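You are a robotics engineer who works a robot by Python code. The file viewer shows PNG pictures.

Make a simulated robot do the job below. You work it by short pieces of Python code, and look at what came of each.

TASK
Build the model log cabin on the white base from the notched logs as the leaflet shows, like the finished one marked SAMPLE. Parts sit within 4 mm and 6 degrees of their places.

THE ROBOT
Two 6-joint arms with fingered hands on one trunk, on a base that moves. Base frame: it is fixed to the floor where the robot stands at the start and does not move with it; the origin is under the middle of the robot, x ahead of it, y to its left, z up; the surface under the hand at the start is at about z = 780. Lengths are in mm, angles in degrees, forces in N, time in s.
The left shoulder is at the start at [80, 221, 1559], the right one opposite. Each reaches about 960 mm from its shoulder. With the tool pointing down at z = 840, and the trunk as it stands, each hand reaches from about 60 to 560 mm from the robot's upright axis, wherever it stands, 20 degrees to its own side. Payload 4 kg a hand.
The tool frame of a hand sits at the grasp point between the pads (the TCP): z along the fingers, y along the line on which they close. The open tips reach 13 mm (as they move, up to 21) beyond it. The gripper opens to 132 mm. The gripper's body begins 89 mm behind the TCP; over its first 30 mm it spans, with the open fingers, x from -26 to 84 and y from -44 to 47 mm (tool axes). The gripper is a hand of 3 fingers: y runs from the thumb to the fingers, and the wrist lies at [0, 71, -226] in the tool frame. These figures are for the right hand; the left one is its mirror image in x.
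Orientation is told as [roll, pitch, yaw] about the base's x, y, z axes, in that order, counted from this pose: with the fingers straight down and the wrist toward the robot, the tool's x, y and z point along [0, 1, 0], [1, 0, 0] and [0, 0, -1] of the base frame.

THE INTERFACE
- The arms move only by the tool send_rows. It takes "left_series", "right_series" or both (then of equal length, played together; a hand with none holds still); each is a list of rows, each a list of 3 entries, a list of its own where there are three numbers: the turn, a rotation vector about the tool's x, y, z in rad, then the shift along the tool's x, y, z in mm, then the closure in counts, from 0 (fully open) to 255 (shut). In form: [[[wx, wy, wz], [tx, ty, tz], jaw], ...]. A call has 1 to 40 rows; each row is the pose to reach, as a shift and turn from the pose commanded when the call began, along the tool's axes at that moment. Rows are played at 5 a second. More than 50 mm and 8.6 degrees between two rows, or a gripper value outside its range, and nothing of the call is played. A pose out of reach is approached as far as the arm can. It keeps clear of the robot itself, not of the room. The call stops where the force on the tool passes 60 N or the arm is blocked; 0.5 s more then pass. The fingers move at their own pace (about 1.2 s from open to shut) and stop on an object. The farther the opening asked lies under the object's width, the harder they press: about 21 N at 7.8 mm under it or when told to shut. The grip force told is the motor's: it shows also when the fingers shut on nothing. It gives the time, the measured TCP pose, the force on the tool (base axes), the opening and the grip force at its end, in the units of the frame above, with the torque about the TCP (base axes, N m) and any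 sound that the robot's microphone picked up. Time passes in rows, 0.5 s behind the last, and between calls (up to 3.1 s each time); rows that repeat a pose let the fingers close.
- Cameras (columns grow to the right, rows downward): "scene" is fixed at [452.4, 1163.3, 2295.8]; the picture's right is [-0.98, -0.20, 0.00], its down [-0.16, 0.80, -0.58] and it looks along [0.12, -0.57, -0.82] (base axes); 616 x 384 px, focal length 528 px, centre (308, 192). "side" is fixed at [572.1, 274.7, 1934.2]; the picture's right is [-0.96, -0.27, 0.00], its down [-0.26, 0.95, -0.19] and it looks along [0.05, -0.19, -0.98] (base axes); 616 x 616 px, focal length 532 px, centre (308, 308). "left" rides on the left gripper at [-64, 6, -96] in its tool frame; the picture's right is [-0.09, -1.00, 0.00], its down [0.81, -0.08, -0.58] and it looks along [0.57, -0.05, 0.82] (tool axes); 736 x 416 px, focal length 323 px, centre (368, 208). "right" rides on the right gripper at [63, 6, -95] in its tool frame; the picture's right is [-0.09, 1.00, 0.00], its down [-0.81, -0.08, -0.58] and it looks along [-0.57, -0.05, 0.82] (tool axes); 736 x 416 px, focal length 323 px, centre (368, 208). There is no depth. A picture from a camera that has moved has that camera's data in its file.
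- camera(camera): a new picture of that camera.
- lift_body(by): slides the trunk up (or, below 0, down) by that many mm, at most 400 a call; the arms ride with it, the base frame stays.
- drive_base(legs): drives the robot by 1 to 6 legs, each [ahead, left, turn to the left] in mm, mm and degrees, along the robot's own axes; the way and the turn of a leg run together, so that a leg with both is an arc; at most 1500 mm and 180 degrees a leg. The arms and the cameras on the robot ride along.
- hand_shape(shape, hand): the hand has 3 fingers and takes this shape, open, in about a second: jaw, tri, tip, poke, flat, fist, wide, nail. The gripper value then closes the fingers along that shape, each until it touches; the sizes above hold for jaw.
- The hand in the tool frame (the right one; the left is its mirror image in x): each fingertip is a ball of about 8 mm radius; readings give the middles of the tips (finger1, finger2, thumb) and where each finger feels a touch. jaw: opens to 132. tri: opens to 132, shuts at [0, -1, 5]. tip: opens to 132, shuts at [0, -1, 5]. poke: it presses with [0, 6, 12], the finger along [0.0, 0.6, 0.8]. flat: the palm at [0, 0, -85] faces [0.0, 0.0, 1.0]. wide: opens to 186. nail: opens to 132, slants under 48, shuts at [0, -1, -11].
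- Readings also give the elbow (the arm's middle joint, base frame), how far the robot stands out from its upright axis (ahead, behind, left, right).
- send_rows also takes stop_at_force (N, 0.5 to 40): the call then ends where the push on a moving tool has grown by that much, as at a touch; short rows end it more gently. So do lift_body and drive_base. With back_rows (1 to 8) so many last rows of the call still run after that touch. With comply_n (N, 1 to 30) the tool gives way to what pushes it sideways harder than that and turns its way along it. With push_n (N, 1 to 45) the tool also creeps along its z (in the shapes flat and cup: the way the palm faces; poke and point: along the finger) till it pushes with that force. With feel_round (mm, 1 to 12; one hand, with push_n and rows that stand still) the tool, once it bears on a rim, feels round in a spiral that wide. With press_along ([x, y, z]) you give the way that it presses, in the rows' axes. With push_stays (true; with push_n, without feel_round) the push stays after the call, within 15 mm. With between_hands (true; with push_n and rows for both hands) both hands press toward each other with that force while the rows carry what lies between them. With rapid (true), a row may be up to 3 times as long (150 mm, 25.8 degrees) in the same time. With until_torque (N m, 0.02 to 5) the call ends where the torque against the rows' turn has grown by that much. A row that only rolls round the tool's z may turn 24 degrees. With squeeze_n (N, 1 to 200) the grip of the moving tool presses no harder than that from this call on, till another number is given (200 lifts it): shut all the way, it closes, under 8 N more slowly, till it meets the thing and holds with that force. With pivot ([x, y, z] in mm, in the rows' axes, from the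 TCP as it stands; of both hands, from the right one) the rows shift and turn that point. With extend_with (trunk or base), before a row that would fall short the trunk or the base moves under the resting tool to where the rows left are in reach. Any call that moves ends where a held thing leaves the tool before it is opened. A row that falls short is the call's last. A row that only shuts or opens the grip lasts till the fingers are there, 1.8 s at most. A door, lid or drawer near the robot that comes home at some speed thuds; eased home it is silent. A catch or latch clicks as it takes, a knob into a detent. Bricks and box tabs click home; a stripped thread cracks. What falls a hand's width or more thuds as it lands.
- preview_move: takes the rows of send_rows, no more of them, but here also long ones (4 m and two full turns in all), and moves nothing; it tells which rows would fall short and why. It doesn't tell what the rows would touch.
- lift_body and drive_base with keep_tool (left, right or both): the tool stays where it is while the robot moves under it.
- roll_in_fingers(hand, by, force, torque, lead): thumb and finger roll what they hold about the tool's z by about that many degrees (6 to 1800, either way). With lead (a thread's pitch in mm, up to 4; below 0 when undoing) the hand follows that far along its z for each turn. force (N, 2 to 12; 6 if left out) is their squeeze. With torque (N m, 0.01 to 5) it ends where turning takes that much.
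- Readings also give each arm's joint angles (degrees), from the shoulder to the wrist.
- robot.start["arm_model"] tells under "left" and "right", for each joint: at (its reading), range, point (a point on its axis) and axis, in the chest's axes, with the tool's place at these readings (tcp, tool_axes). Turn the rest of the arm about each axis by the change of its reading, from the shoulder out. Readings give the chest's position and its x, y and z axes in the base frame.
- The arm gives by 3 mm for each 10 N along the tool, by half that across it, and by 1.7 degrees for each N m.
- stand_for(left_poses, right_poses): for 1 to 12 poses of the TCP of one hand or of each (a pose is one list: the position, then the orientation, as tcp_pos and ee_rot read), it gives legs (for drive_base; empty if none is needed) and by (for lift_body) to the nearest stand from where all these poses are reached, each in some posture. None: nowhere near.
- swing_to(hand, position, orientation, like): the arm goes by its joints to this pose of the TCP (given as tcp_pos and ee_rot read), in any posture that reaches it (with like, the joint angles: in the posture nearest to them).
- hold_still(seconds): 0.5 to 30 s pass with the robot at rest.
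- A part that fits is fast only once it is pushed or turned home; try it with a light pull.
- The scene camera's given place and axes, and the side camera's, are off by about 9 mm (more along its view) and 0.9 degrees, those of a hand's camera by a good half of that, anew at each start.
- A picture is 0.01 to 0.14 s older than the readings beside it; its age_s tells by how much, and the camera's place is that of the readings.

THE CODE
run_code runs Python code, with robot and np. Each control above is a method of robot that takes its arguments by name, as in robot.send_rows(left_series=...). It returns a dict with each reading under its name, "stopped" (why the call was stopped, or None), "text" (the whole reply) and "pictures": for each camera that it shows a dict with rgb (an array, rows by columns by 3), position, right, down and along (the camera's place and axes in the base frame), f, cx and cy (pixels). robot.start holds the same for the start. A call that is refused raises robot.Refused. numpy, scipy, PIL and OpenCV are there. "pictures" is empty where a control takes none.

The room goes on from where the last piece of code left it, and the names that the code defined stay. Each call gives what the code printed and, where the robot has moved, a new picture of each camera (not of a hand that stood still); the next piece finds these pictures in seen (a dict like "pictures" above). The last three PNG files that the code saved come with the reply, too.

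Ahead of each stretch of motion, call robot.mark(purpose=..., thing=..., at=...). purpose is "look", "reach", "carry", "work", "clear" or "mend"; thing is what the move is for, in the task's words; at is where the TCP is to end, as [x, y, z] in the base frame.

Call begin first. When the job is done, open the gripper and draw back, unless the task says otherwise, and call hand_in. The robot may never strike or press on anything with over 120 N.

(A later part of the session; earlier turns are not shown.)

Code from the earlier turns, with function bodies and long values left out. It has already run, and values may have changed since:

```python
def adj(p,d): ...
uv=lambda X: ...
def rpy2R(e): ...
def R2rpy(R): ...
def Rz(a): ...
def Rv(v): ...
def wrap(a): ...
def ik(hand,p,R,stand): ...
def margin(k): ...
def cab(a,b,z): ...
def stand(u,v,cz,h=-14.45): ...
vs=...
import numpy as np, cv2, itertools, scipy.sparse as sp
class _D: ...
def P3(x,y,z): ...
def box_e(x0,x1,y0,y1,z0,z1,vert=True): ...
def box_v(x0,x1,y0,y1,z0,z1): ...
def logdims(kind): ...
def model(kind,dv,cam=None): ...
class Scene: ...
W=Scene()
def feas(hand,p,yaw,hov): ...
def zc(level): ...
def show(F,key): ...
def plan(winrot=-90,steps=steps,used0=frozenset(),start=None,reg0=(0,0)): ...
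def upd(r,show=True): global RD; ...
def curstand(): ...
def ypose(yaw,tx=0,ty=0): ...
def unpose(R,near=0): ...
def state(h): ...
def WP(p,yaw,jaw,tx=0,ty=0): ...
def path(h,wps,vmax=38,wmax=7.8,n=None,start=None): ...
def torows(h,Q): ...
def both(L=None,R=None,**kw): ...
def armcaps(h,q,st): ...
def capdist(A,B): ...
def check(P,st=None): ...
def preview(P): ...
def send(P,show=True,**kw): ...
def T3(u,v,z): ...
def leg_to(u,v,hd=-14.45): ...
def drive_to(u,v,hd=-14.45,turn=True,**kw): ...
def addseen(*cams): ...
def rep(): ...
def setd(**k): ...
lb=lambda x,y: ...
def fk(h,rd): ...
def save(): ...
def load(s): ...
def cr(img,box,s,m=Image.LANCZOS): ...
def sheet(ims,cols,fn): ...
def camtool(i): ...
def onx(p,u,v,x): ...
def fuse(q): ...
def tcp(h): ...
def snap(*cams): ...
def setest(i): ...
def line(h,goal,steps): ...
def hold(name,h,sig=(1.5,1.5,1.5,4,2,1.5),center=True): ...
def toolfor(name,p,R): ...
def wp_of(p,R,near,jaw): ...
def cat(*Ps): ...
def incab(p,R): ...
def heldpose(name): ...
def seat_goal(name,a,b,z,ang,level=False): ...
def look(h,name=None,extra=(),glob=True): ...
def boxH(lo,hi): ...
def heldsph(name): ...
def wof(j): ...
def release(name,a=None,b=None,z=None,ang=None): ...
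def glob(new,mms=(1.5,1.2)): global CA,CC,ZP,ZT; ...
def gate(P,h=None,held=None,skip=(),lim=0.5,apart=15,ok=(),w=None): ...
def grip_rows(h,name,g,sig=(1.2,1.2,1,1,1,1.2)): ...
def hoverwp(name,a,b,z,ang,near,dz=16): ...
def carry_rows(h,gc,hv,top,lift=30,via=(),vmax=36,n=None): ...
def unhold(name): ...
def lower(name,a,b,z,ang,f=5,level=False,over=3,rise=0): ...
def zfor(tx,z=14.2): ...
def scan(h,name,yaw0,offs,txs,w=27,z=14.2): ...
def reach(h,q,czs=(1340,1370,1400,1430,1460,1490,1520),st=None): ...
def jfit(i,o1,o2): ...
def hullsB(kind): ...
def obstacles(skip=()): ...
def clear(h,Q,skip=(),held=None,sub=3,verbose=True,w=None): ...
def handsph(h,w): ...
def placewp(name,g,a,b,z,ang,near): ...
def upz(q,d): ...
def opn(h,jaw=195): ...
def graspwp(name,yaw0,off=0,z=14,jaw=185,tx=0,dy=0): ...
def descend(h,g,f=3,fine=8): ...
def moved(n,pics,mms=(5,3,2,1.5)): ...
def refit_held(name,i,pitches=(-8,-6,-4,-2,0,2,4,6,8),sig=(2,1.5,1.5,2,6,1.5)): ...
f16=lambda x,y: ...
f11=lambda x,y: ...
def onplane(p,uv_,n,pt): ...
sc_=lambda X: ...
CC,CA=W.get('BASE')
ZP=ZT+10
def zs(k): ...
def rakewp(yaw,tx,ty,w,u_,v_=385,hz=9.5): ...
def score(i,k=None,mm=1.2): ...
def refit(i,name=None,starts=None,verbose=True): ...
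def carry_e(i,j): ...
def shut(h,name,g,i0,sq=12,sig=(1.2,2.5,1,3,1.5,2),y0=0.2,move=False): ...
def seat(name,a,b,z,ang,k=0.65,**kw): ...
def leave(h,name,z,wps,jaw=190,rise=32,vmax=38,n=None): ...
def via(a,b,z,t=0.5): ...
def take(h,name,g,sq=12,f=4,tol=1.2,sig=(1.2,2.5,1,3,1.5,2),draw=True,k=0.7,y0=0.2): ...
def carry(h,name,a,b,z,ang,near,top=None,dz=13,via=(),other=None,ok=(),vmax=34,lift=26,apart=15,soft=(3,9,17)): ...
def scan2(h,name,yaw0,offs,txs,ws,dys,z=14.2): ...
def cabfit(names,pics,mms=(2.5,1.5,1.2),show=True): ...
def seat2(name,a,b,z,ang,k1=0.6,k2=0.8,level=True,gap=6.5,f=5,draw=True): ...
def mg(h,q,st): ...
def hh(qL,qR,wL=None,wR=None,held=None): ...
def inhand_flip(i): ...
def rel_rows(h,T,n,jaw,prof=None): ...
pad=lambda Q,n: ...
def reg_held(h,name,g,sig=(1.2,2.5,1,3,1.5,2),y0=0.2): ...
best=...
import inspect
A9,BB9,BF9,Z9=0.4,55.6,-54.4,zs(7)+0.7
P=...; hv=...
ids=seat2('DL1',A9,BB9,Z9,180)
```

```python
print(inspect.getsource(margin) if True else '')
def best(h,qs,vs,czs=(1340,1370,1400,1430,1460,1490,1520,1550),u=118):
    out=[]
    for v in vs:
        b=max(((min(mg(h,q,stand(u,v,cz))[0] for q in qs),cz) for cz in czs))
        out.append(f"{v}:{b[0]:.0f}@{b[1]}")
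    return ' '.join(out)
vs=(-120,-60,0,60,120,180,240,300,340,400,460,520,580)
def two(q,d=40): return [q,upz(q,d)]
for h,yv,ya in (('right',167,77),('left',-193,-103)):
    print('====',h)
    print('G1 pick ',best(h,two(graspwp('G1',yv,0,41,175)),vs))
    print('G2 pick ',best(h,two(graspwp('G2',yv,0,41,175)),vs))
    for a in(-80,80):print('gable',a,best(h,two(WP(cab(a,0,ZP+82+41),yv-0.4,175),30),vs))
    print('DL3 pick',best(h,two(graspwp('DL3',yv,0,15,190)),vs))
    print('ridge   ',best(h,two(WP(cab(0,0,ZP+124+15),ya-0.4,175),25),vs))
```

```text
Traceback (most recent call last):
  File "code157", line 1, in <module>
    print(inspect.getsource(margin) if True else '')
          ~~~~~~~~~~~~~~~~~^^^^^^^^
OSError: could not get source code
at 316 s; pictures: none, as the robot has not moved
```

```python
def best(h,qs,vs,czs=(1340,1370,1400,1430,1460,1490,1520,1550),u=118):
    out=[]
    for v in vs:
        b=max(((min(mg(h,q,stand(u,v,cz))[0] for q in qs),cz) for cz in czs))
        out.append(f"{v}:{b[0]:.0f}@{b[1]}")
    return ' '.join(out)
vs=(-120,-60,0,60,120,180,240,300,340,400,460,520,580)
def two(q,d=40): return [q,upz(q,d)]
for h,yv,ya in (('right',167,77),('left',-193,-103)):
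    print('====',h)
    print('G1 pick ',best(h,two(graspwp('G1',yv,0,41,175)),vs))
    print('G2 pick ',best(h,two(graspwp('G2',yv,0,41,175)),vs))
    for a in(-80,80):print('gable',a,best(h,two(WP(cab(a,0,ZP+82+41),yv-0.4,175),30),vs))
    print('DL3 pick',best(h,two(graspwp('DL3',yv,0,15,190)),vs))
    print('ridge   ',best(h,two(WP(cab(0,0,ZP+124+15),ya-0.4,175),25),vs))
print(robot.start['text'][:1500])
```

```text
==== right
G1 pick  -120:29@1340 -60:34@1400 0:40@1460 60:44@1490 120:49@1520 180:50@1550 240:43@1550 300:32@1550 340:23@1550 400:4@1550 460:1@1550 520:20@1550 580:34@1550
G2 pick  -120:13@1340 -60:11@1370 0:5@1400 60:-2@1430 120:-6@1460 180:2@1430 240:7@1370 300:13@1340 340:5@1340 400:-7@1340 460:-23@1340 520:-40@1340 580:-59@1340
gable -80 -120:-76@1340 -60:-46@1340 0:-17@1340 60:11@1340 120:31@1370 180:38@1460 240:44@1520 300:44@1550 340:39@1550 400:33@1550 460:25@1550 520:16@1550 580:5@1550
gable 80 -120:-117@1340 -60:-90@1340 0:-63@1340 60:-38@1340 120:-13@1340 180:10@1340 240:30@1340 300:29@1430 340:28@1490 400:24@1550 460:18@1550 520:10@1550 580:1@1550
DL3 pick -120:1@1340 -60:23@1340 0:35@1370 60:33@1430 120:28@1460 180:24@1520 240:16@1550 300:4@1550 340:-5@1550 400:2@1550 460:15@1550 520:23@1520 580:30@1490
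ridge    -120:-146@1340 -60:-118@1340 0:-90@1340 60:-63@1340 120:-37@1340 180:-12@1340 240:-3@1400 300:4@1490 340:5@1520 400:7@1550 460:7@1550 520:9@1550 580:12@1550
==== left
G1 pick  -120:27@1550 -60:11@1550 0:-6@1550 60:15@1550 120:30@1550 180:41@1550 240:49@1550 300:51@1550 340:48@1520 400:44@1490 460:37@1430 520:32@1370 580:14@1340
G2 pick  -120:9@1340 -60:-3@1340 0:-18@1340 60:-34@1340 120:-53@1340 180:-73@1340 240:-95@1340 300:-117@1340 340:-133@1340 400:-158@1340 460:-183@1340 520:-209@1340 580:-236@1340
gable -80 -120:41@1550 -60:35@1550 0:28@1550 60:19@1550 120:8@1550 180:-4@1550 240:0@1550 300:12@1550 340:19@1550 400:28@1550 460:35@1550 520:42@1550 580:46@1550
gable 80 -120:29@1460 -60:26@1520 0:21@1550 60:12@1550 120:4@1550 180:-5@1550 240:-2@1550 300:7@1550 340:12@1550 400:20@1550 460:26@1520 520:29@1490 580:31@1400
DL3 pick -120:-1@1550 -60:-2@1550 0:11@1550 60:23@1550 120:29@1520 180:33@1460 240:38@1430 300:39@1370 340:35@1340 400:13@1340 460:-10@1340 520:-34@1340 580:-60@1340
ridge    -120:38@1520 -60:37@1550 0:31@1550 60:26@1550 120:21@1550 180:17@1550 240:13@1550 300:9@1550 340:8@1550 400:6@1550 460:7@1550 520:5@1520 580:0@1460
time_s: 0.0
left_tcp_pos: [600.1, 221.4, 942.3]
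left_ee_rot: [0.0, 0.0, 0.0]
left_wrist_force: [0.2, 0.2, -0.1]
left_ft_torque: [0.0, 0.02, 0.0]
left_grip_width: 131.8
left_gripper_force: 0.0
left_shape: jaw
left_fingertips: [[-11.6, 73.1, 5.4], [12.0, 74.0, 5.6], [-0.2, -75.6, 4.2]]
left_joint angles: [0.0, 38.7, 0.0, 37.4, 0.0, -115.9, 0.0]
left_elbow: [345.0, 225.5, 1290.3]
right_tcp_pos: [601.1, -220.8, 942.8]
right_ee_rot: [0.0, 0.1, -0.1]
right_wrist_force: [-1.5, 0.1, 0.4]
right_ft_torque: [0.01, 0.0, -0.02]
right_grip_width: 132.0
right_gripper_force: 0.1
right_shape: jaw
right_fingertips: [[11.5, 74.5, 4.5], [-11.9, 73.9, 4.6], [-0.4, -74.8, 4.6]]
right_joint angles: [0.0, 38.8, 0.0, 37.1, 0.0, -115.8, 0.0]
right_elbow: [345.0, -222.8, 1290.3]
trunk travel left (down, up): [-811.0, 29.0]
robot x, y, heading: [2.1, -1.2, 0.3]
stands out: [726.0, 290.0, 293.0, 293.0]
chest position: [5.4, -0.5, 1557.3]
chest axes: [[1.0, 0.0, -0.0036], [0.0, 1.0, 0.0], [0.0036, 0.0, 1.0]]
at 316 s; pictures: none, as the robot has not moved
```

```python
def best2(h,qs,vs,czs=(1340,1370,1400,1430,1460,1490,1520,1550,1580),u=118):
    out=[]
    for v in vs:
        b=max(((min(mg(h,q,stand(u,v,cz))[0] for q in qs),cz) for cz in czs))
        j=mg(h,qs[0],stand(u,v,b[1]))[1]['j']
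        out.append(f"{v}:{b[0]:.0f}@{b[1]}[{j[5]:.0f}]")
    return ' '.join(out)
pr,ar=W.get('ROOF')
print(mg('left',state('left'),curstand()))
vs2=(-300,-240,-180,-120,-60,0,60,120,180,240,300,400,460,520,580,640)
for h in('right','left'):
    for y in(167,-13):print(h,'roof pick',y,best2(h,two(WP(pr+[0,0,78],y,175),60),vs2))
    for y in(77,-103):print(h,'roof place',y,best2(h,two(WP(cab(0,0,ZP+87+78),y,175),40),vs2))
```

```text
(np.float64(11.780141334563666), {'j': array([ -15.82222738,   16.47706686,   77.73881049,   37.08655949, -103.21985867,   79.51306584]), 'ext': np.float64(0.8408867037430231), 'elbow': array([ 459.41529239,  420.06985275, 1126.63973842]), 'wrist': array([ 755.58355989,  245.31967597, 1115.1472172 ])})
right roof pick 167 -300:38@1490[-128] -240:36@1550[-128] -180:32@1580[-133] -120:23@1580[-144] -60:13@1580[-155] 0:1@1580[-169] 60:-5@1580[176] 120:8@1580[161] 180:19@1580[148] 240:29@1580[137] 300:35@1580[128] 400:40@1490[126] 460:38@1430[125] 520:33@1370[124] 580:17@1340[119] 640:-9@1340[106]
right roof pick -13 -300:-5@1460[33] -240:-4@1520[25] -180:-2@1550[20] -120:-3@1580[14] -60:-4@1580[11] 0:-6@1580[5] 60:-6@1580[-2] 120:-5@1580[-8] 180:-3@1580[-14] 240:-4@1580[-17] 300:-3@1550[-23] 400:-6@1490[-32] 460:-6@1430[-38] 520:-6@1340[-45] 580:-28@1340[-48] 640:-52@1340[-52]
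right roof place 77 -300:-232@1340[-32] -240:-202@1340[-34] -180:-172@1340[-35] -120:-143@1340[-37] -60:-115@1340[-39] 0:-87@1340[-40] 60:-60@1340[-43] 120:-34@1340[-45] 180:-8@1340[-47] 240:-4@1460[-45] 300:2@1520[-51] 400:6@1580[-58] 460:6@1580[-65] 520:7@1580[-72] 580:10@1580[-78] 640:14@1580[-84]
right roof place -103 -300:-163@1340[142] -240:-134@1340[140] -180:-106@1340[138] -120:-78@1340[135] -60:-52@1340[132] 0:-26@1340[129] 60:-1@1340[128] 120:22@1340[133] 180:32@1400[129] 240:35@1490[121] 300:34@1520[116] 400:33@1580[104] 460:28@1580[100] 520:23@1580[95] 580:18@1580[89] 640:14@1580[84]
left roof pick 167 -300:12@1580[157] -240:23@1580[144] -180:32@1580[134] -120:37@1550[129] -60:38@1490[128] 0:40@1460[124] 60:35@1400[123] 120:25@1340[122] 180:-1@1340[109] 240:-27@1340[105] 300:-55@1340[104] 400:-103@1340[102] 460:-132@1340[102] 520:-162@1340[101] 580:-192@1340[101] 640:-223@1340[100]
left roof pick -13 -300:-5@1580[-10] -240:-2@1580[-15] -180:-4@1550[-22] -120:-4@1520[-28] -60:-3@1490[-32] 0:-5@1430[-38] 60:-6@1370[-42] 120:-21@1340[-47] 180:-44@1340[-51] 240:-69@1340[-54] 300:-94@1340[-56] 400:-138@1340[-60] 460:-165@1340[-62] 520:-193@1340[-64] 580:-222@1340[-66] 640:-251@1340[-67]
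left roof place 77 -300:-24@1340[-46] -240:-5@1370[-47] -180:-3@1490[-45] -120:2@1550[-50] -60:6@1580[-55] 0:6@1580[-63] 60:7@1580[-70] 120:9@1580[-76] 180:13@1580[-82] 240:17@1580[-88] 300:22@1580[-94] 400:30@1580[-102] 460:35@1580[-107] 520:36@1550[-113] 580:38@1520[-119] 640:36@1460[-127]
left roof place -103 -300:30@1340[134] -240:33@1430[127] -180:34@1490[120] -120:36@1550[112] -60:35@1580[105] 0:30@1580[101] 60:25@1580[96] 120:20@1580[91] 180:15@1580[85] 240:11@1580[80] 300:8@1580[73] 400:5@1580[63] 460:5@1580[55] 520:2@1550[51] 580:-2@1490[48] 640:-6@1400[46]
at 316 s; pictures: none, as the robot has not moved
```

```python
print([ (j.get('range')) for j in robot.start['arm_model']['right']['joints']] if 'joints' in robot.start['arm_model']['right'] else robot.start['arm_model']['right'])
st=curstand()
for (u,v,z) in ((560,700,1060),(600,700,1050),(620,680,1040),(560,720,1020),(520,720,1040)):
    o=[]
    for y in(-110,-130,-150,-170):
        m,k=mg('left',WP(T3(u,v,z),y,190),st);o.append(f"{y}:{m:.0f}({k['j'][4]:.0f},{k['j'][5]:.0f})")
    print(u,v,z,*o)
```

```text
{'at': [0.0, 38.83, 0.0, 37.13, 0.0, -115.83, 0.0], 'range': [[-107.0, 107.0], [-66.0, 124.0], [0.0, 0.0], [2.0, 147.0], [-164.0, 164.0], [-115.0, 115.0], [-172.0, 172.0]], 'point': [[74.0, -220.8, 104.0], [74.4, -220.8, 0.4], [145.3, -220.8, -87.0], [340.0, -220.8, -267.0], [437.2, -220.8, -330.0], [663.0, -220.9, -385.6], [618.4, -220.9, -439.5]], 'axis': [[0.0036, 0.0, -1.0], [-0.0001, -1.0, 0.0], [0.0, 0.0, 0.0], [-0.0001, -1.0, 0.0], [0.971, 0.0, -0.2392], [0.0, -1.0, 0.0], [-0.6383, 0.0, -0.7698]], 'slides': [False, False, False, False, False, False, False], 'tcp': [593.7, -220.9, -611.7], 'tool_axes': [[0.0, 1.0, 0.0], [1.0, 0.0, 0.0059], [0.0059, 0.0, -1.0]]}
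560 700 1060 -110:6(-109,127) -130:15(-100,142) -150:14(-93,158) -170:-5(-89,177)
600 700 1050 -110:8(-107,124) -130:17(-98,139) -150:16(-90,156) -170:-3(-87,175)
620 680 1040 -110:8(-107,120) -130:18(-97,136) -150:19(-89,153) -170:0(-85,172)
560 720 1020 -110:13(-102,124) -130:23(-92,140) -150:13(-85,159) -170:-7(-82,179)
520 720 1040 -110:10(-105,128) -130:16(-95,144) -150:10(-88,162) -170:-6(-85,-178)
at 316 s; pictures: none, as the robot has not moved
```

```python
for (u,v,z) in ((560,800,1040),(600,800,1040),(560,780,1030),(580,760,1030)):
    o=[]
    for y in(-100,-110,-120,-130,-140):
        m,k=mg('left',WP(T3(u,v,z),y,190),st);o.append(f"{y}:{m:.0f}({k['j'][4]:.0f},{k['j'][5]:.0f})")
    print(u,v,z,*o)
PARKL=WP(T3(590,790,1030),-120,190)
s=state('left');mid=WP(T3(665,600,975),-112,190)
import copy
Wsave=copy.deepcopy(W.inst),dict(W.world)
QL=leave('left','DL1',72.6,[mid,PARKL],jaw=196,rise=30)
print(QL.round(1))
hv=hoverwp('DL2',A9,BF9,Z9,0,77,dz=14);gc=opn('right',255);pre=np.array([upz(gc,d) for d in (3,9,19)])
QR=np.vstack([pre,carry_rows('right',pre[-1],hv,hv[2]+30,lift=26,vmax=30)])
print(QR.round(1))
```

```text
560 800 1040 -100:12(-103,126) -110:16(-99,134) -120:21(-94,142) -130:21(-90,151) -140:12(-87,160)
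600 800 1040 -100:12(-103,124) -110:17(-98,131) -120:21(-94,139) -130:24(-90,148) -140:15(-87,157)
560 780 1030 -100:11(-104,124) -110:16(-99,131) -120:21(-94,139) -130:24(-90,148) -140:15(-86,157)
580 760 1030 -100:10(-105,121) -110:15(-100,128) -120:20(-95,136) -130:24(-91,145) -140:18(-87,154)
[[ 771.5  304.7  886.8 -104.2   -2.4    0.2  196. ]
 [ 771.5  304.7  905.6 -104.2   -2.4    0.2  196. ]
 [ 775.5  318.5  937.5 -105.3   -1.9    0.2  194.9]
 [ 784.   351.2  953.5 -107.8   -1.     0.1  192.6]
 [ 790.9  386.   965.3 -110.2   -0.3    0.   190.7]
 [ 793.7  421.4  977.3 -112.3    0.     0.   190. ]
 [ 793.   456.6  989.9 -114.1    0.     0.   190. ]
 [ 791.1  492.2 1001.5 -115.7    0.     0.   190. ]
 [ 787.4  528.  1011.8 -117.2    0.     0.   190. ]
 [ 781.6  564.  1020.5 -118.5    0.     0.   190. ]
 [ 773.5  599.9 1027.4 -119.6    0.     0.   190. ]
 [ 768.5  617.8 1030.  -120.     0.     0.   190. ]]
[[798.6   5.9 805.9 164.5   0.    0.3 255. ]
 [798.6   5.9 811.9 164.5   0.    0.3 255. ]
 [798.6   5.9 821.9 164.5   0.    0.3 255. ]
 [798.6   5.9 835.9 164.5   0.    0.3 255. ]
 [798.1   8.9 863.6 163.1  -0.    0.3 255. ]
 [795.9  22.8 886.5 156.5  -0.2   0.3 255. ]
 [793.4  38.2 901.6 149.2  -0.4   0.3 255. ]
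 [790.9  53.5 912.8 141.9  -0.6   0.3 255. ]
 [788.4  68.9 921.2 134.6  -0.8   0.3 255. ]
 [785.9  84.2 927.  127.3  -1.    0.3 255. ]
 [783.4  99.6 929.1 120.   -1.2   0.3 255. ]
 [780.9 114.9 928.9 112.7  -1.4   0.3 255. ]
 [778.4 130.3 928.3 105.4  -1.5   0.3 255. ]
 [775.9 145.7 927.3  98.1  -1.7   0.3 255. ]
 [773.4 161.  925.7  90.8  -1.9   0.3 255. ]
 [770.9 176.4 923.   83.5  -2.1   0.3 255. ]
 [768.6 190.2 913.2  77.   -2.3   0.3 255. ]
 [768.6 190.2 899.1  77.   -2.3   0.3 255. ]]
at 316 s; pictures: none, as the robot has not moved
```

```python
n=max(len(QL),len(QR));P={'left':pad(QL,n),'right':pad(QR,n)}
gate(P,'right',held='DL2',ok=('DL1',))
robot.mark(purpose='carry',thing='dark long log (front wall)',at=[float(x) for x in upz(hv,-14)[:3]])
r=send(P)
ids=look('right','DL2');W.draw(ids[0],None,2,'a.png')
```

```text
rows 18 arms apart 111 {'left': (np.float64(6.5), 2, 7, [24.0, 8.0, 113.0, 30.0, -93.0, 138.0]), 'right': (np.float64(7.8), 3, 10, [33.0, 36.0, 49.0, -33.0, -104.0, -62.0])}
clear [('DL1', 4.6, 0.0), ('LL2', 13.0, 0.0), ('LL1', 28.7, 0.0)]
clear [('*table', 2.1, 0.0), ('table', 3.8, 0.0), ('*LS6', 8.2, 17.0), ('*LS5', 8.4, 17.0), ('CH', 12.1, 0.0), ('*LW2', 14.3, 17.0), ('LW2', 18.7, 17.0)]
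t 320.5 stopped: None chest [206.8, 301.1, 1478.7] base [202.7, 296.7, -14.8]
  left [766.6, 618.1, 1027.8] [0.2, -0.4, -120.0] F [-0.1, 0.0, -0.2] w 31.9 gf 0.0 j [24.1, 7.4, 0.0, 113.7, -29.5, -92.7, -138.2]
  right [767.5, 191.9, 898.7] [0.4, -2.4, 77.0] F [-0.4, -0.2, -0.4] w 16.1 gf 8.9 j [-33.1, 35.7, 0.0, 49.1, -32.4, -104.4, -61.4]
  * ['right_touch: [[11.8, 9.9, 4.3], [-10.6, 9.1, 5.5], [-0.3, -9.9, 4.5]]', "left joints allow a turn about the tool's z of: [30.0, -40.0]", "right joints allow a turn about the tool's z of: [240.0, -110.0]"]
pic [163] e [-0.81  0.5   1.04  0.06  0.04 -0.  ]
DL2 in hand [24.48  0.21 14.48] cabin [ -1.86 -52.54  86.03  -0.37  -0.29   1.66]
at 320 s; pictures: scene, right, left, side, a.png
```

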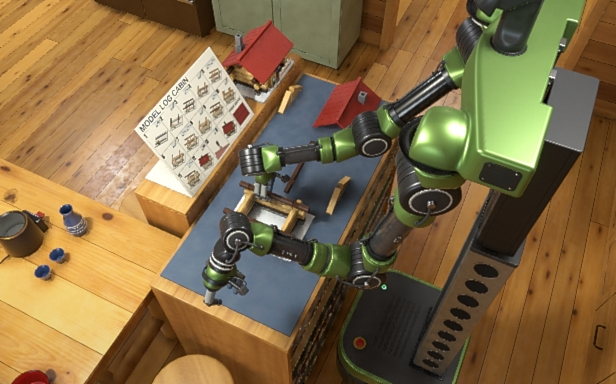

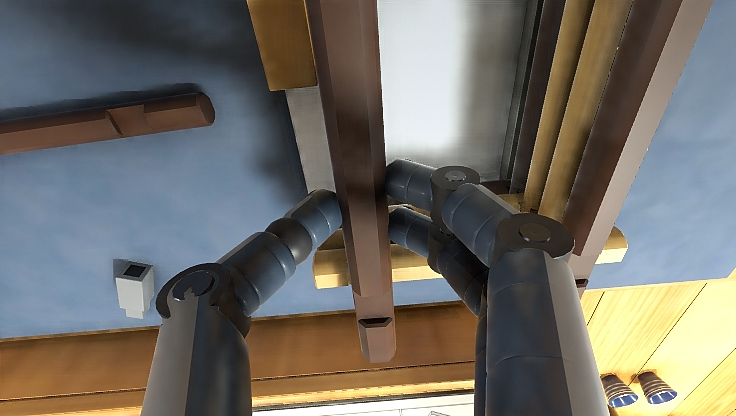

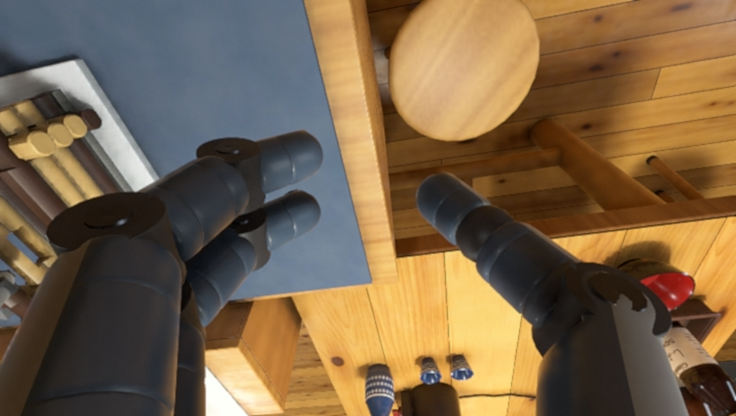

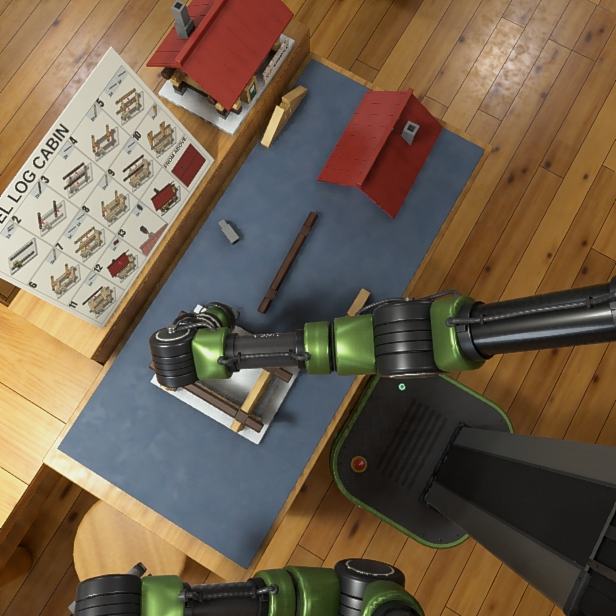

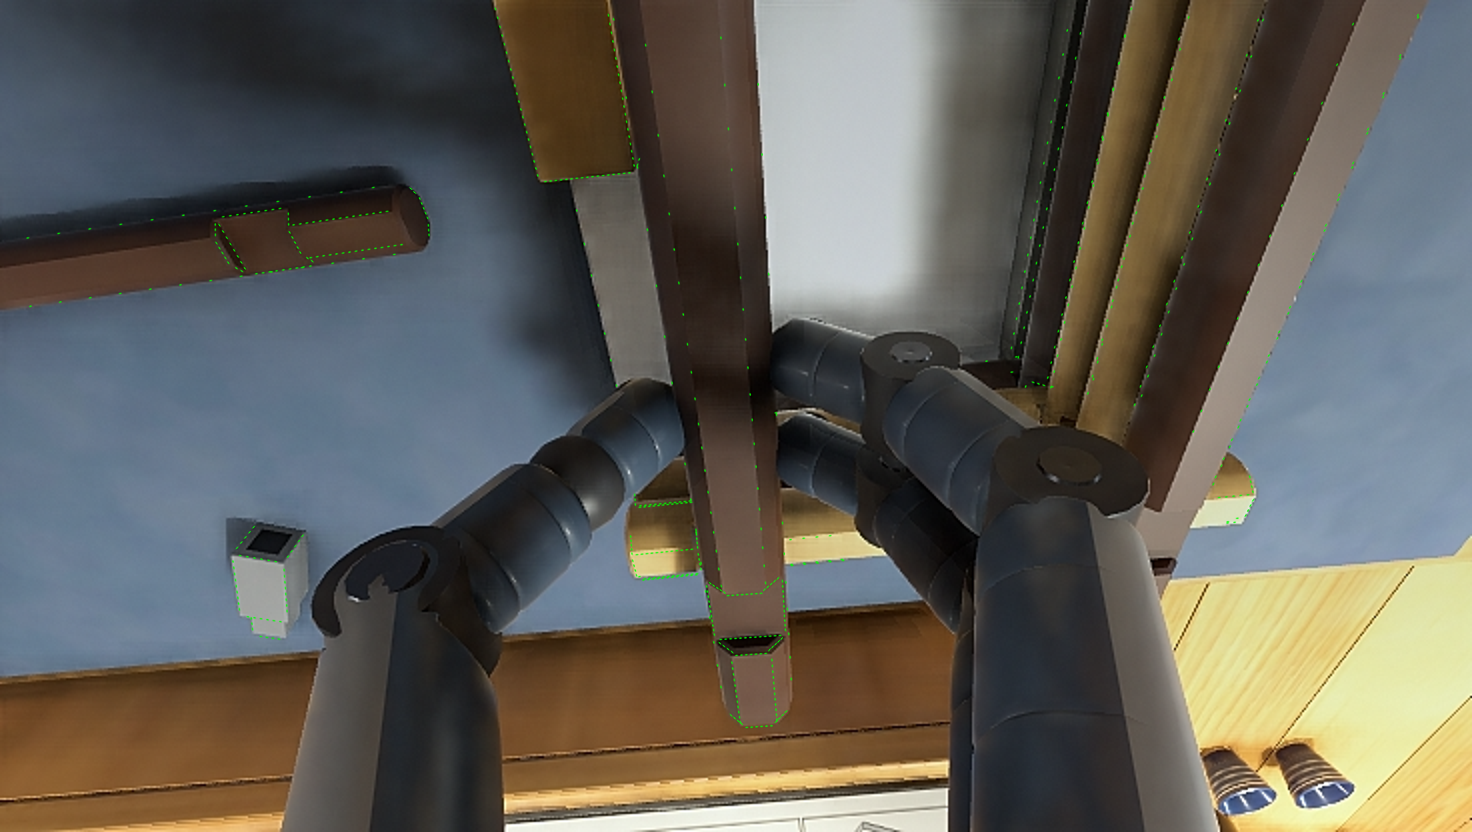

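```python
cabfit(['DL1'],[160,161,162,163][-1:])
ids=seat2('DL2',A9,BF9,Z9,0,k1=0.75)
```

```text
DL1 [  0.46  56.85  73.31 179.6   -0.    -0.  ]
pic [164] e [-1.01  0.45  0.56  0.05  0.05  0.06]
DL2 in hand [24.87  0.13 14.53] cabin [ -0.26 -54.87  79.81   0.37   0.5   -0.55]
shift [ 0.52  0.06 -7.81 -0.37  0.    0.  ]
t 323.4 stopped: None chest [204.4, 301.6, 1478.7] base [202.7, 296.7, -14.8]
  left [766.1, 618.1, 1028.0] [0.2, -0.4, -120.0] F [0.3, 0.1, -0.3] w 31.9 gf 0.1 j [24.1, 7.4, 0.0, 113.6, -29.5, -92.6, -138.2]
  right [771.1, 190.2, 883.5] [0.7, -0.6, 76.9] F [-0.7, -0.3, 2.6] w 16.2 gf 9.4 j [-33.3, 38.9, 0.0, 40.7, -33.1, -101.1, -58.7]
  * ['right_touch: [[12.4, 10.0, 4.1], [-10.9, 10.4, 5.1], [0.8, -10.8, 3.8]]', "right joints allow a turn about the tool's z of: [20.0, -110.0]"]
height over seat -1.9 torque [0.02, -0.02, 0.0]
pic [165] e [-0.03 -0.    1.62  0.05  0.04  0.01]
DL2 in hand [24.72  0.19 14.32] cabin [  1.71 -54.43  72.23  -0.42  -0.13   0.  ]
at 323 s; pictures: scene, right, side, a.png
```

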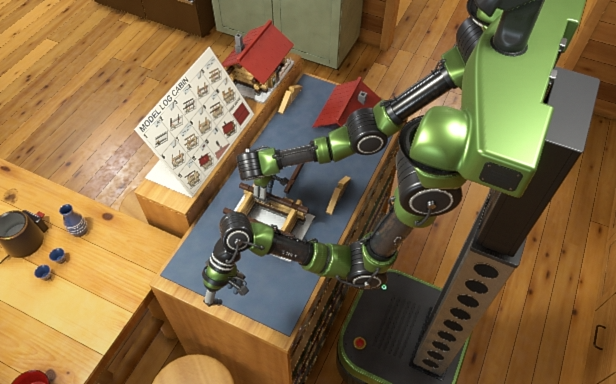

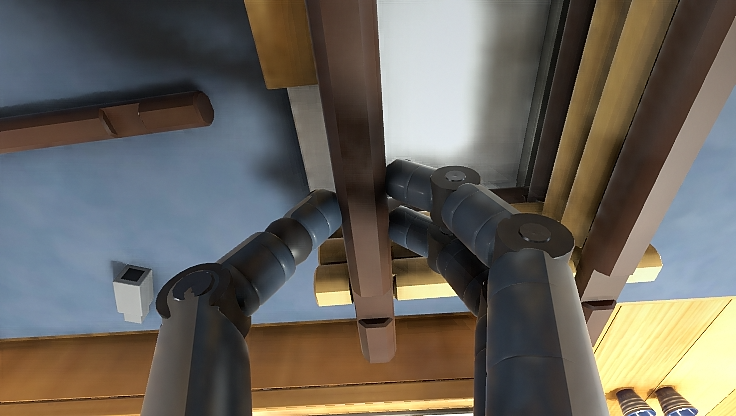

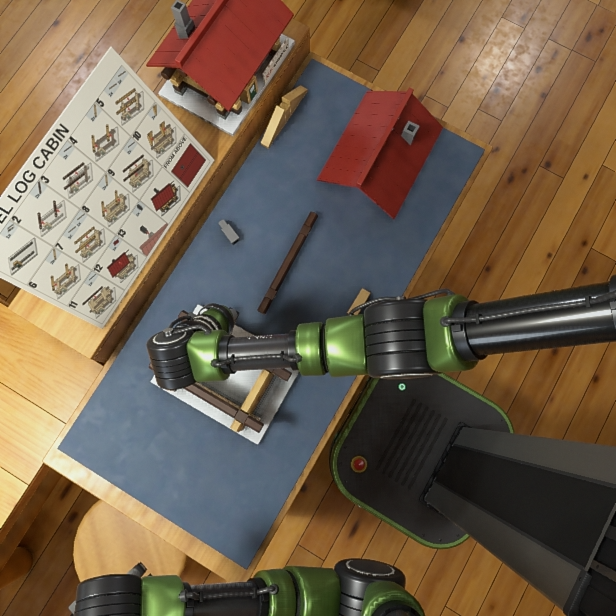

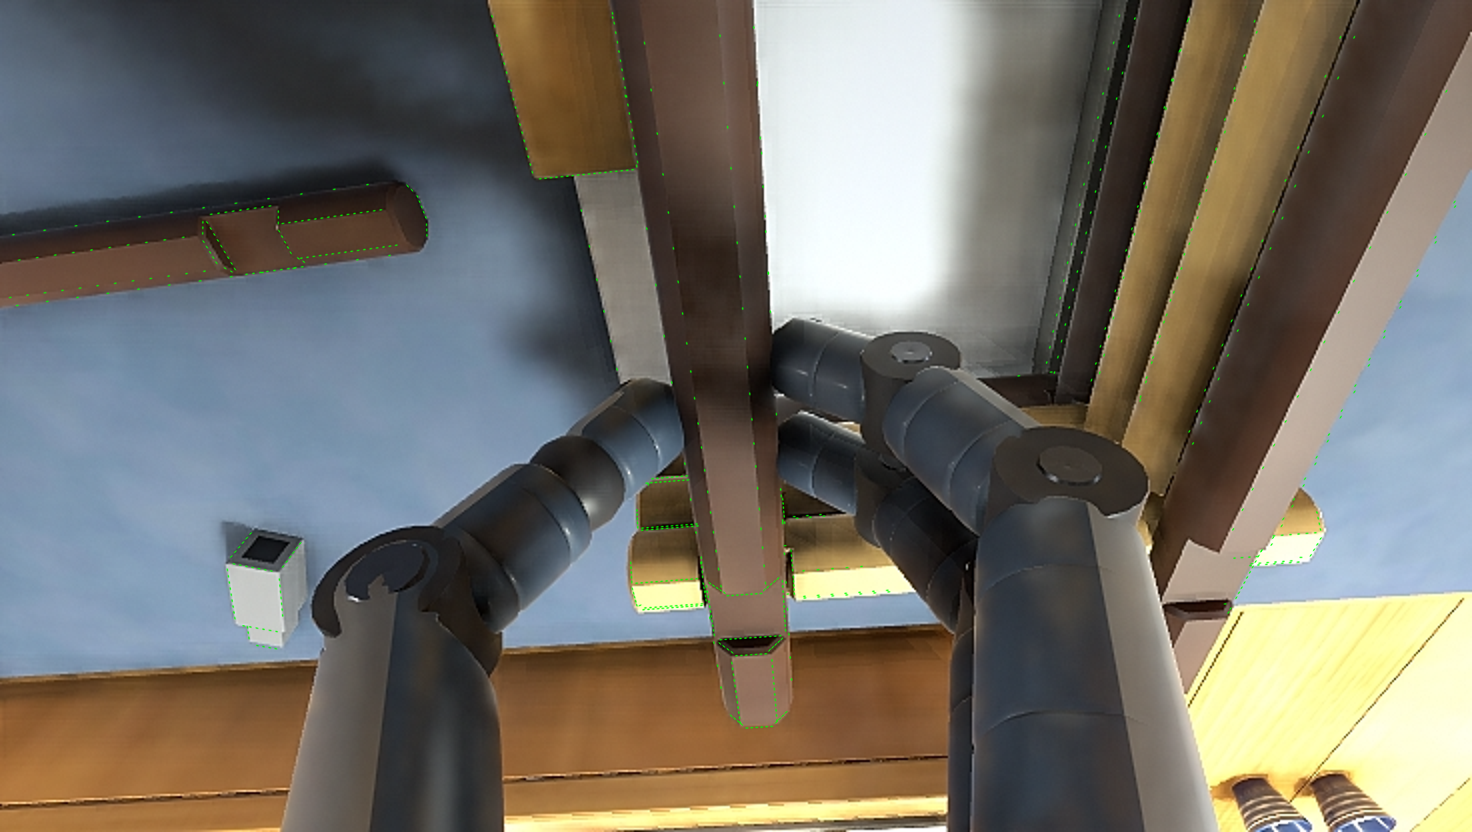

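```python
g=graspwp('G1',167,0,41,175);hvg=upz(g,42);print(g.round(1))
reach('right',g);reach('right',hvg)
s=state('right');m=via(upz(s,40),hvg,s[2]+42,0.5);m[6]=180
QR=leave('right','DL2',72.3,[m,hvg],jaw=196,rise=30)
print(QR.round(1))
P={'right':QR};gate(P,ok=('DL2',))
for a in(80,-80):reach('right',WP(cab(a,0,ZP+82+41+30),166.6,175))
```

```text
[543.8  81.2 830.1 165.6   0.    0.  175. ]
1340:13(0.53,-74,-159) 1370:14(0.56,-68,-158) 1400:15(0.59,-63,-157) 1430:17(0.62,-59,-155) 1460:19(0.66,-54,-153) 1490:20(0.69,-49,-152) 1520:23(0.73,-44,-149)
1340:11(0.48,-81,-161) 1370:12(0.51,-76,-160) 1400:13(0.55,-70,-159) 1430:15(0.58,-65,-157) 1460:16(0.61,-60,-156) 1490:18(0.65,-56,-154) 1520:20(0.68,-51,-152)
[[770.5 190.1 885.4  76.9  -0.6   0.7 196. ]
 [770.5 190.1 903.2  76.9  -0.6   0.7 196. ]
 [758.5 184.3 921.3  81.6  -0.6   0.6 193.9]
 [739.9 175.3 924.   88.9  -0.5   0.6 190.8]
 [721.2 166.4 925.5  96.2  -0.5   0.5 187.9]
 [702.5 157.4 926.5 103.5  -0.4   0.5 185.2]
 [683.9 148.4 927.  110.8  -0.4   0.4 182.7]
 [665.2 139.5 927.3 118.1  -0.3   0.4 180.6]
 [646.5 130.5 926.7 125.4  -0.3   0.3 179.3]
 [627.9 121.5 922.6 132.7  -0.2   0.2 178.1]
 [609.2 112.6 915.2 140.   -0.2   0.2 177. ]
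 [590.5 103.6 905.2 147.3  -0.1   0.1 176.1]
 [571.8  94.6 893.  154.6  -0.1   0.1 175.4]
 [553.2  85.6 879.3 161.9  -0.    0.  175. ]
 [543.8  81.2 872.1 165.6   0.    0.  175. ]]
rows 15 arms apart 199 {'right': (np.float64(7.4), 2, 12, [21.0, -20.0, 114.0, -16.0, -57.0, -155.0])}
clear [('DL2', 4.7, 0.0), ('LW2', 11.8, 0.0), ('G1', 17.6, 14.0), ('LS5', 25.2, 0.0), ('LW1', 29.3, 0.0), ('LS3', 33.6, 0.0), ('LS6', 36.8, 5.7)]
1340:20(0.82,-82,-152) 1370:21(0.84,-78,-151) 1400:23(0.85,-74,-149) 1430:25(0.87,-70,-147) 1460:26(0.88,-66,-146) 1490:29(0.90,-61,-143) 1520:29(0.92,-56,-141)
1340:19(0.65,-96,-148) 1370:23(0.67,-92,-146) 1400:27(0.69,-88,-144) 1430:30(0.71,-84,-142) 1460:32(0.73,-79,-140) 1490:34(0.75,-75,-138) 1520:37(0.78,-71,-135)
at 323 s; pictures: none, as the robot has not moved
```

```python
robot.mark(purpose='reach',thing='gable (first)',at=[float(x) for x in g[:3]])
r=send(P)
ids=look('right');cabfit(['DL2','DL1'],ids[:1]);W.draw(ids[0],None,2,'a.png')
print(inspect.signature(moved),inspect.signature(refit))
```

```text
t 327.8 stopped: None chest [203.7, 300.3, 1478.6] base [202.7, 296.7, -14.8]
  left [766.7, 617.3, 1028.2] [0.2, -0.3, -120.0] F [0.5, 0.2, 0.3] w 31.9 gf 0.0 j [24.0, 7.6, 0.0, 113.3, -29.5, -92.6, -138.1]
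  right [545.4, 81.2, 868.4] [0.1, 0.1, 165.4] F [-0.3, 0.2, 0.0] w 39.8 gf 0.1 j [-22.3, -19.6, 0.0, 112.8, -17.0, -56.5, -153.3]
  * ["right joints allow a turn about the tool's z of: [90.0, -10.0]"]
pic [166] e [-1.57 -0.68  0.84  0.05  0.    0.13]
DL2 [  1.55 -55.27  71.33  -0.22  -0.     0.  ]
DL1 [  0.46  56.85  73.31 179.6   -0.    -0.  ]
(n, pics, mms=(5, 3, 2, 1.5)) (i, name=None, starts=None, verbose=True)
at 328 s; pictures: scene, right, side, a.png
```

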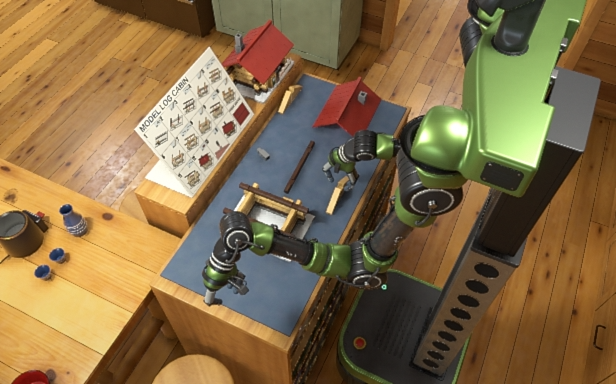

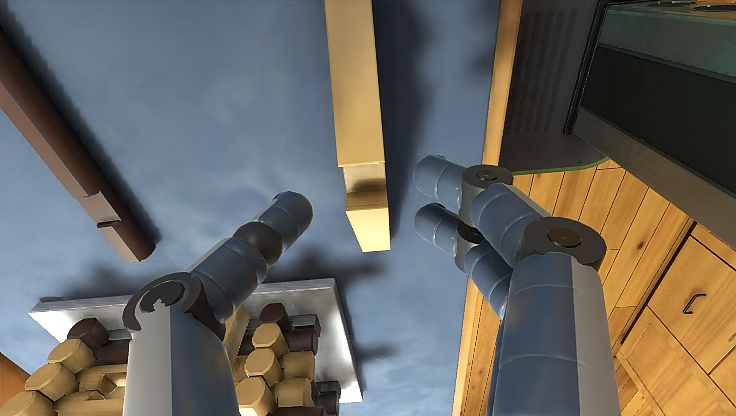

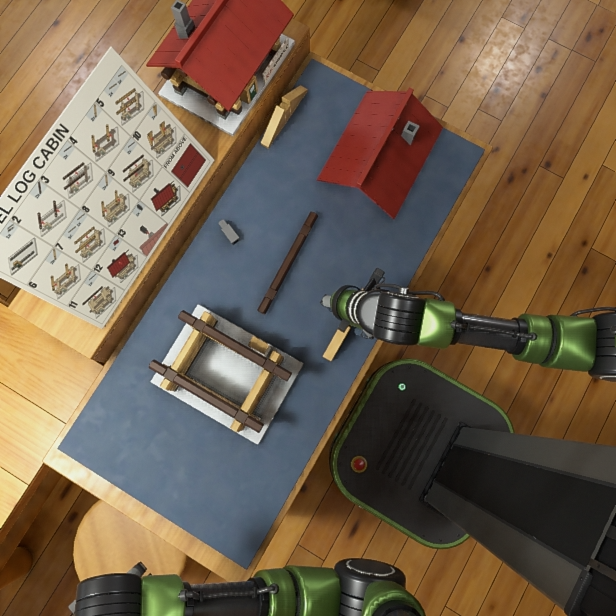

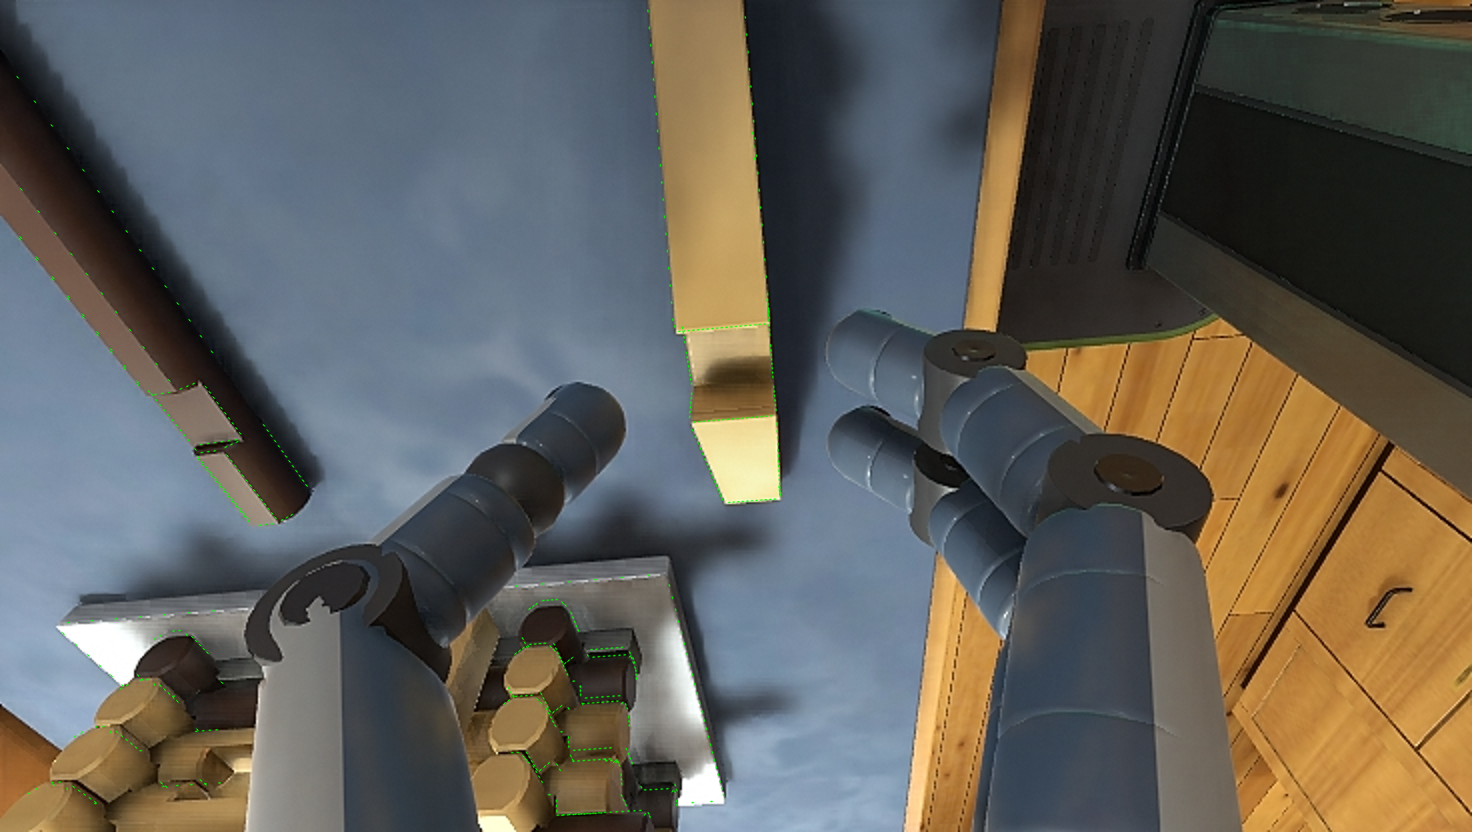

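```python
W.add('DL2','L',cab(1.6,-54.6,ZP+72.2),Rz(CA-0.35),mode='free',sig=(1,1,.7,.01,.01,.6)) if W.inst[W.world['DL2']]['kind']=='L' else print(W.inst[W.world['DL2']]['kind'])
p0,a0=W.get('G1');W.fit([166],mms=(2,1.5,1.2),cams=False,dims=False,free=[W.world['G1']]);setest(166);p1,a1=W.get('G1');print((p1-p0).round(2),round(a1-a0,2))
g=graspwp('G1',167,0,41,175)
ids=take('right','G1',g,sq=12)
```

```text
[-0.36  0.72  0.  ] -0.0
clear [('G1', 10.1, 10.0), ('table', 28.1, 10.0)]
shift [ -0.2  -0.2 -38.3   0.1  -0.1  -0.1]
t 330.5 stopped: None chest [203.4, 300.2, 1478.6] base [202.7, 296.7, -14.8]
  left [766.4, 617.3, 1028.3] [0.2, -0.3, -120.0] F [0.2, -0.2, -0.1] w 31.9 gf 0.0 j [24.1, 7.5, 0.0, 113.4, -29.5, -92.6, -138.2]
  right [542.9, 79.1, 829.7] [0.1, 0.1, 165.3] F [1.1, -0.6, -0.8] w 39.8 gf 0.2 j [-21.9, -19.1, 0.0, 106.0, -18.2, -50.3, -151.2]
  * ["right joints allow a turn about the tool's z of: [100.0, -10.0]"]
pic [167] e [-0.64  0.41 -0.03 -0.03 -0.01  0.03]
left to go [ 1.1  1.7  0.4  0.2 -0.1 -0.1]
t 332.2 stopped: None chest [203.5, 300.2, 1478.6] base [202.7, 296.7, -14.8]
  left [766.5, 617.3, 1028.4] [0.2, -0.3, -120.0] F [-0.1, 0.7, 0.7] w 31.9 gf 0.1 j [24.1, 7.5, 0.0, 113.4, -29.5, -92.6, -138.2]
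  right [543.0, 79.1, 829.8] [0.1, 0.1, 165.3] F [0.6, 0.4, -0.4] w 14.7 gf 11.9 j [-21.9, -19.1, 0.0, 106.0, -18.2, -50.4, -151.2]
  * ['left_mean force: [0.07, 0.16, 0.12]', 'right_mean force: [-0.04, 0.09, 0.27]', 'right_touch: [[11.7, 9.7, 4.7], [-11.1, 9.6, 5.8], [0.0, -10.4, 4.3]]', "right joints allow a turn about the tool's z of: [100.0, -10.0]"]
G1 in hand [-3.07 -1.03 31.89] cabin [-168.31 -211.11  -11.1    88.67   -0.19   -1.41] score 108
at 332 s; pictures: scene, right, side, a.png
```

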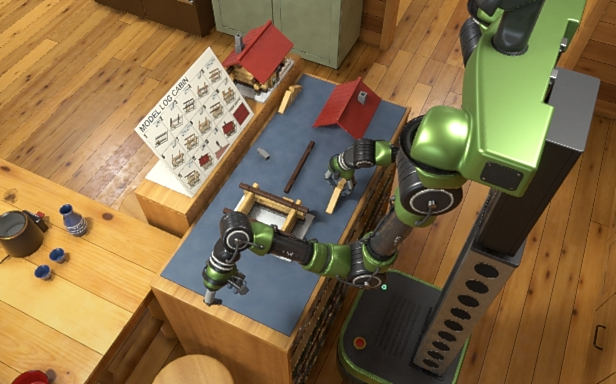

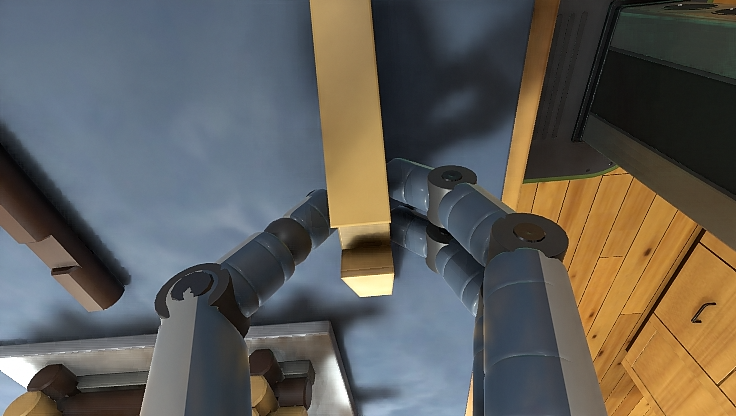

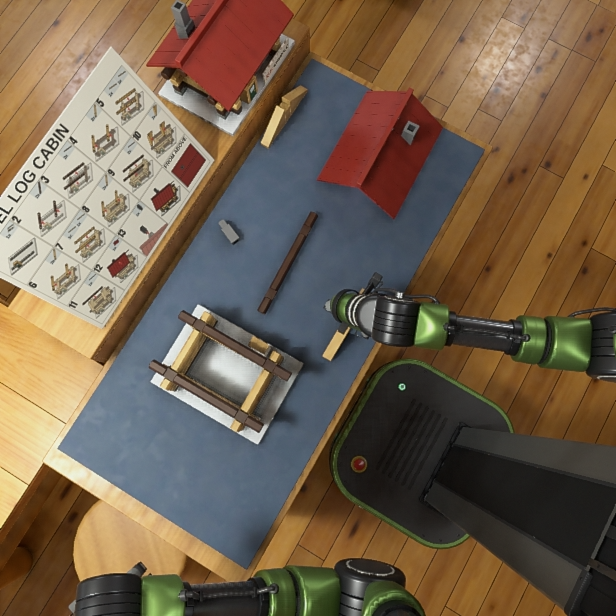

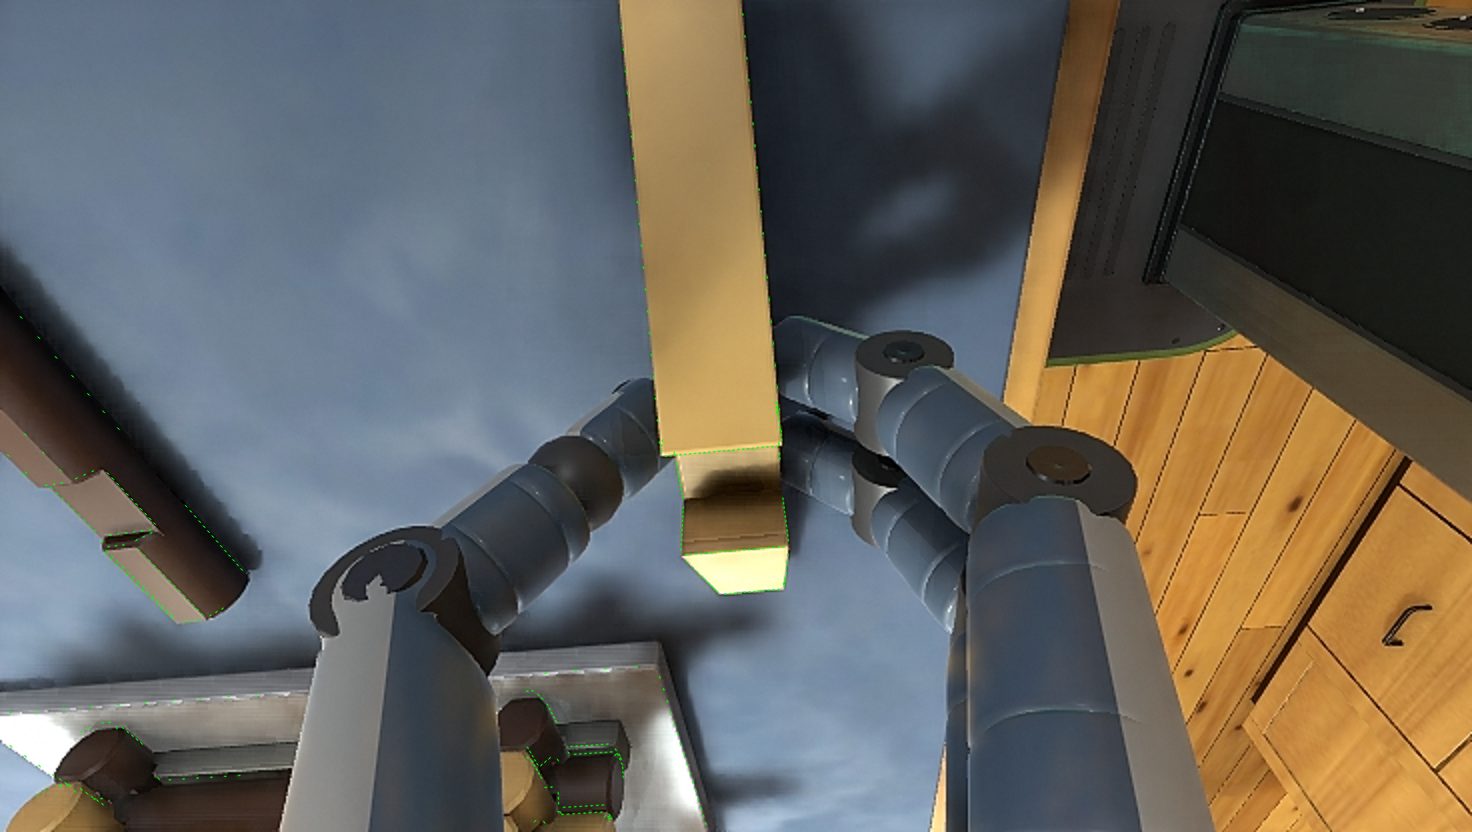

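```python
ZG=zs(8)+1.0
gc=opn('right',255);hv=hoverwp('G1',80.7,0.7,ZG,90.3,167,dz=15)
v1=gc.copy();v1[:3]=gc[:3]+0.22*(hv[:3]-gc[:3]);v1[2]=hv[2]+8
v2=hv.copy();v2[:3]=gc[:3]+0.6*(hv[:3]-gc[:3]);v2[2]=hv[2]+24
P,hv=carry('right','G1',80.7,0.7,ZG,90.3,167,dz=15,soft=(3,9,19),lift=50,via=(v1,v2),top=hv[2]+26)
print(P['right'].round(1))
```

```text
rows 17 arms apart 198 {'right': (np.float64(16.4), 5, 10, [33.0, 32.0, 61.0, -22.0, -61.0, -144.0])}
clear [('*table', 1.1, 0.0), ('*DL1', 8.4, 16.0), ('*DL2', 9.0, 16.0), ('*LS5', 15.9, 16.0), ('*LW2', 27.0, 16.0), ('*LL2', 27.0, 16.0), ('table', 30.3, 0.0)]
[[542.6  80.4 832.4 165.4   0.2   0.  255. ]
 [542.6  80.4 838.4 165.4   0.2   0.  255. ]
 [542.6  80.4 848.4 165.4   0.2   0.  255. ]
 [542.6  80.4 864.3 165.4   0.2   0.  255. ]
 [542.6  80.4 896.  165.4   0.2   0.  255. ]
 [557.4  87.9 921.4 165.4   0.2   0.  255. ]
 [582.2 100.5 936.5 165.4   0.2   0.  255. ]
 [609.1 114.1 946.4 165.4   0.2   0.  255. ]
 [636.8 128.2 952.9 165.7  -0.1   0.1 255. ]
 [664.8 142.4 957.7 166.3  -0.6   0.1 255. ]
 [693.  156.6 960.8 166.8  -1.    0.2 255. ]
 [721.3 171.  961.8 167.   -1.2   0.2 255. ]
 [749.7 185.3 961.5 167.   -1.2   0.2 255. ]
 [778.  199.7 960.5 167.   -1.2   0.2 255. ]
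 [806.3 214.  958.7 167.   -1.2   0.2 255. ]
 [834.  228.1 953.3 167.   -1.2   0.2 255. ]
 [835.  228.6 937.8 167.   -1.2   0.2 255. ]]
at 332 s; pictures: none, as the robot has not moved
```

```python
robot.mark(purpose='carry',thing='gable (far end)',at=[float(x) for x in upz(hv,-15)[:3]])
r=send(P)
ids=look('right','G1',extra=('side',));W.draw(ids[0],None,2,'a.png')
```

```text
t 336.3 stopped: None chest [204.8, 300.0, 1478.3] base [202.7, 296.7, -14.8]
  left [766.4, 617.7, 1028.1] [0.2, -0.3, -120.0] F [-0.2, -0.3, -0.3] w 31.9 gf 0.0 j [24.1, 7.4, 0.0, 113.6, -29.5, -92.6, -138.2]
  right [837.1, 229.4, 936.5] [0.1, -1.5, 167.6] F [0.5, -0.7, 0.0] w 14.7 gf 12.2 j [-32.7, 32.2, 0.0, 61.4, -21.2, -60.7, -144.7]
  * ['right_touch: [[11.8, 10.0, 5.9], [-10.5, 9.3, 5.1], [-0.2, -10.0, 4.4]]', "right joints allow a turn about the tool's z of: [60.0, -20.0]"]
pic [169, 170] e [-0.48 -0.08  1.24  0.05  0.01 -0.1 ]
G1 in hand [-3.88  0.11 41.83] cabin [80.14  2.66 96.81 91.38 -0.63  1.82]
at 336 s; pictures: scene, right, side, a.png
```

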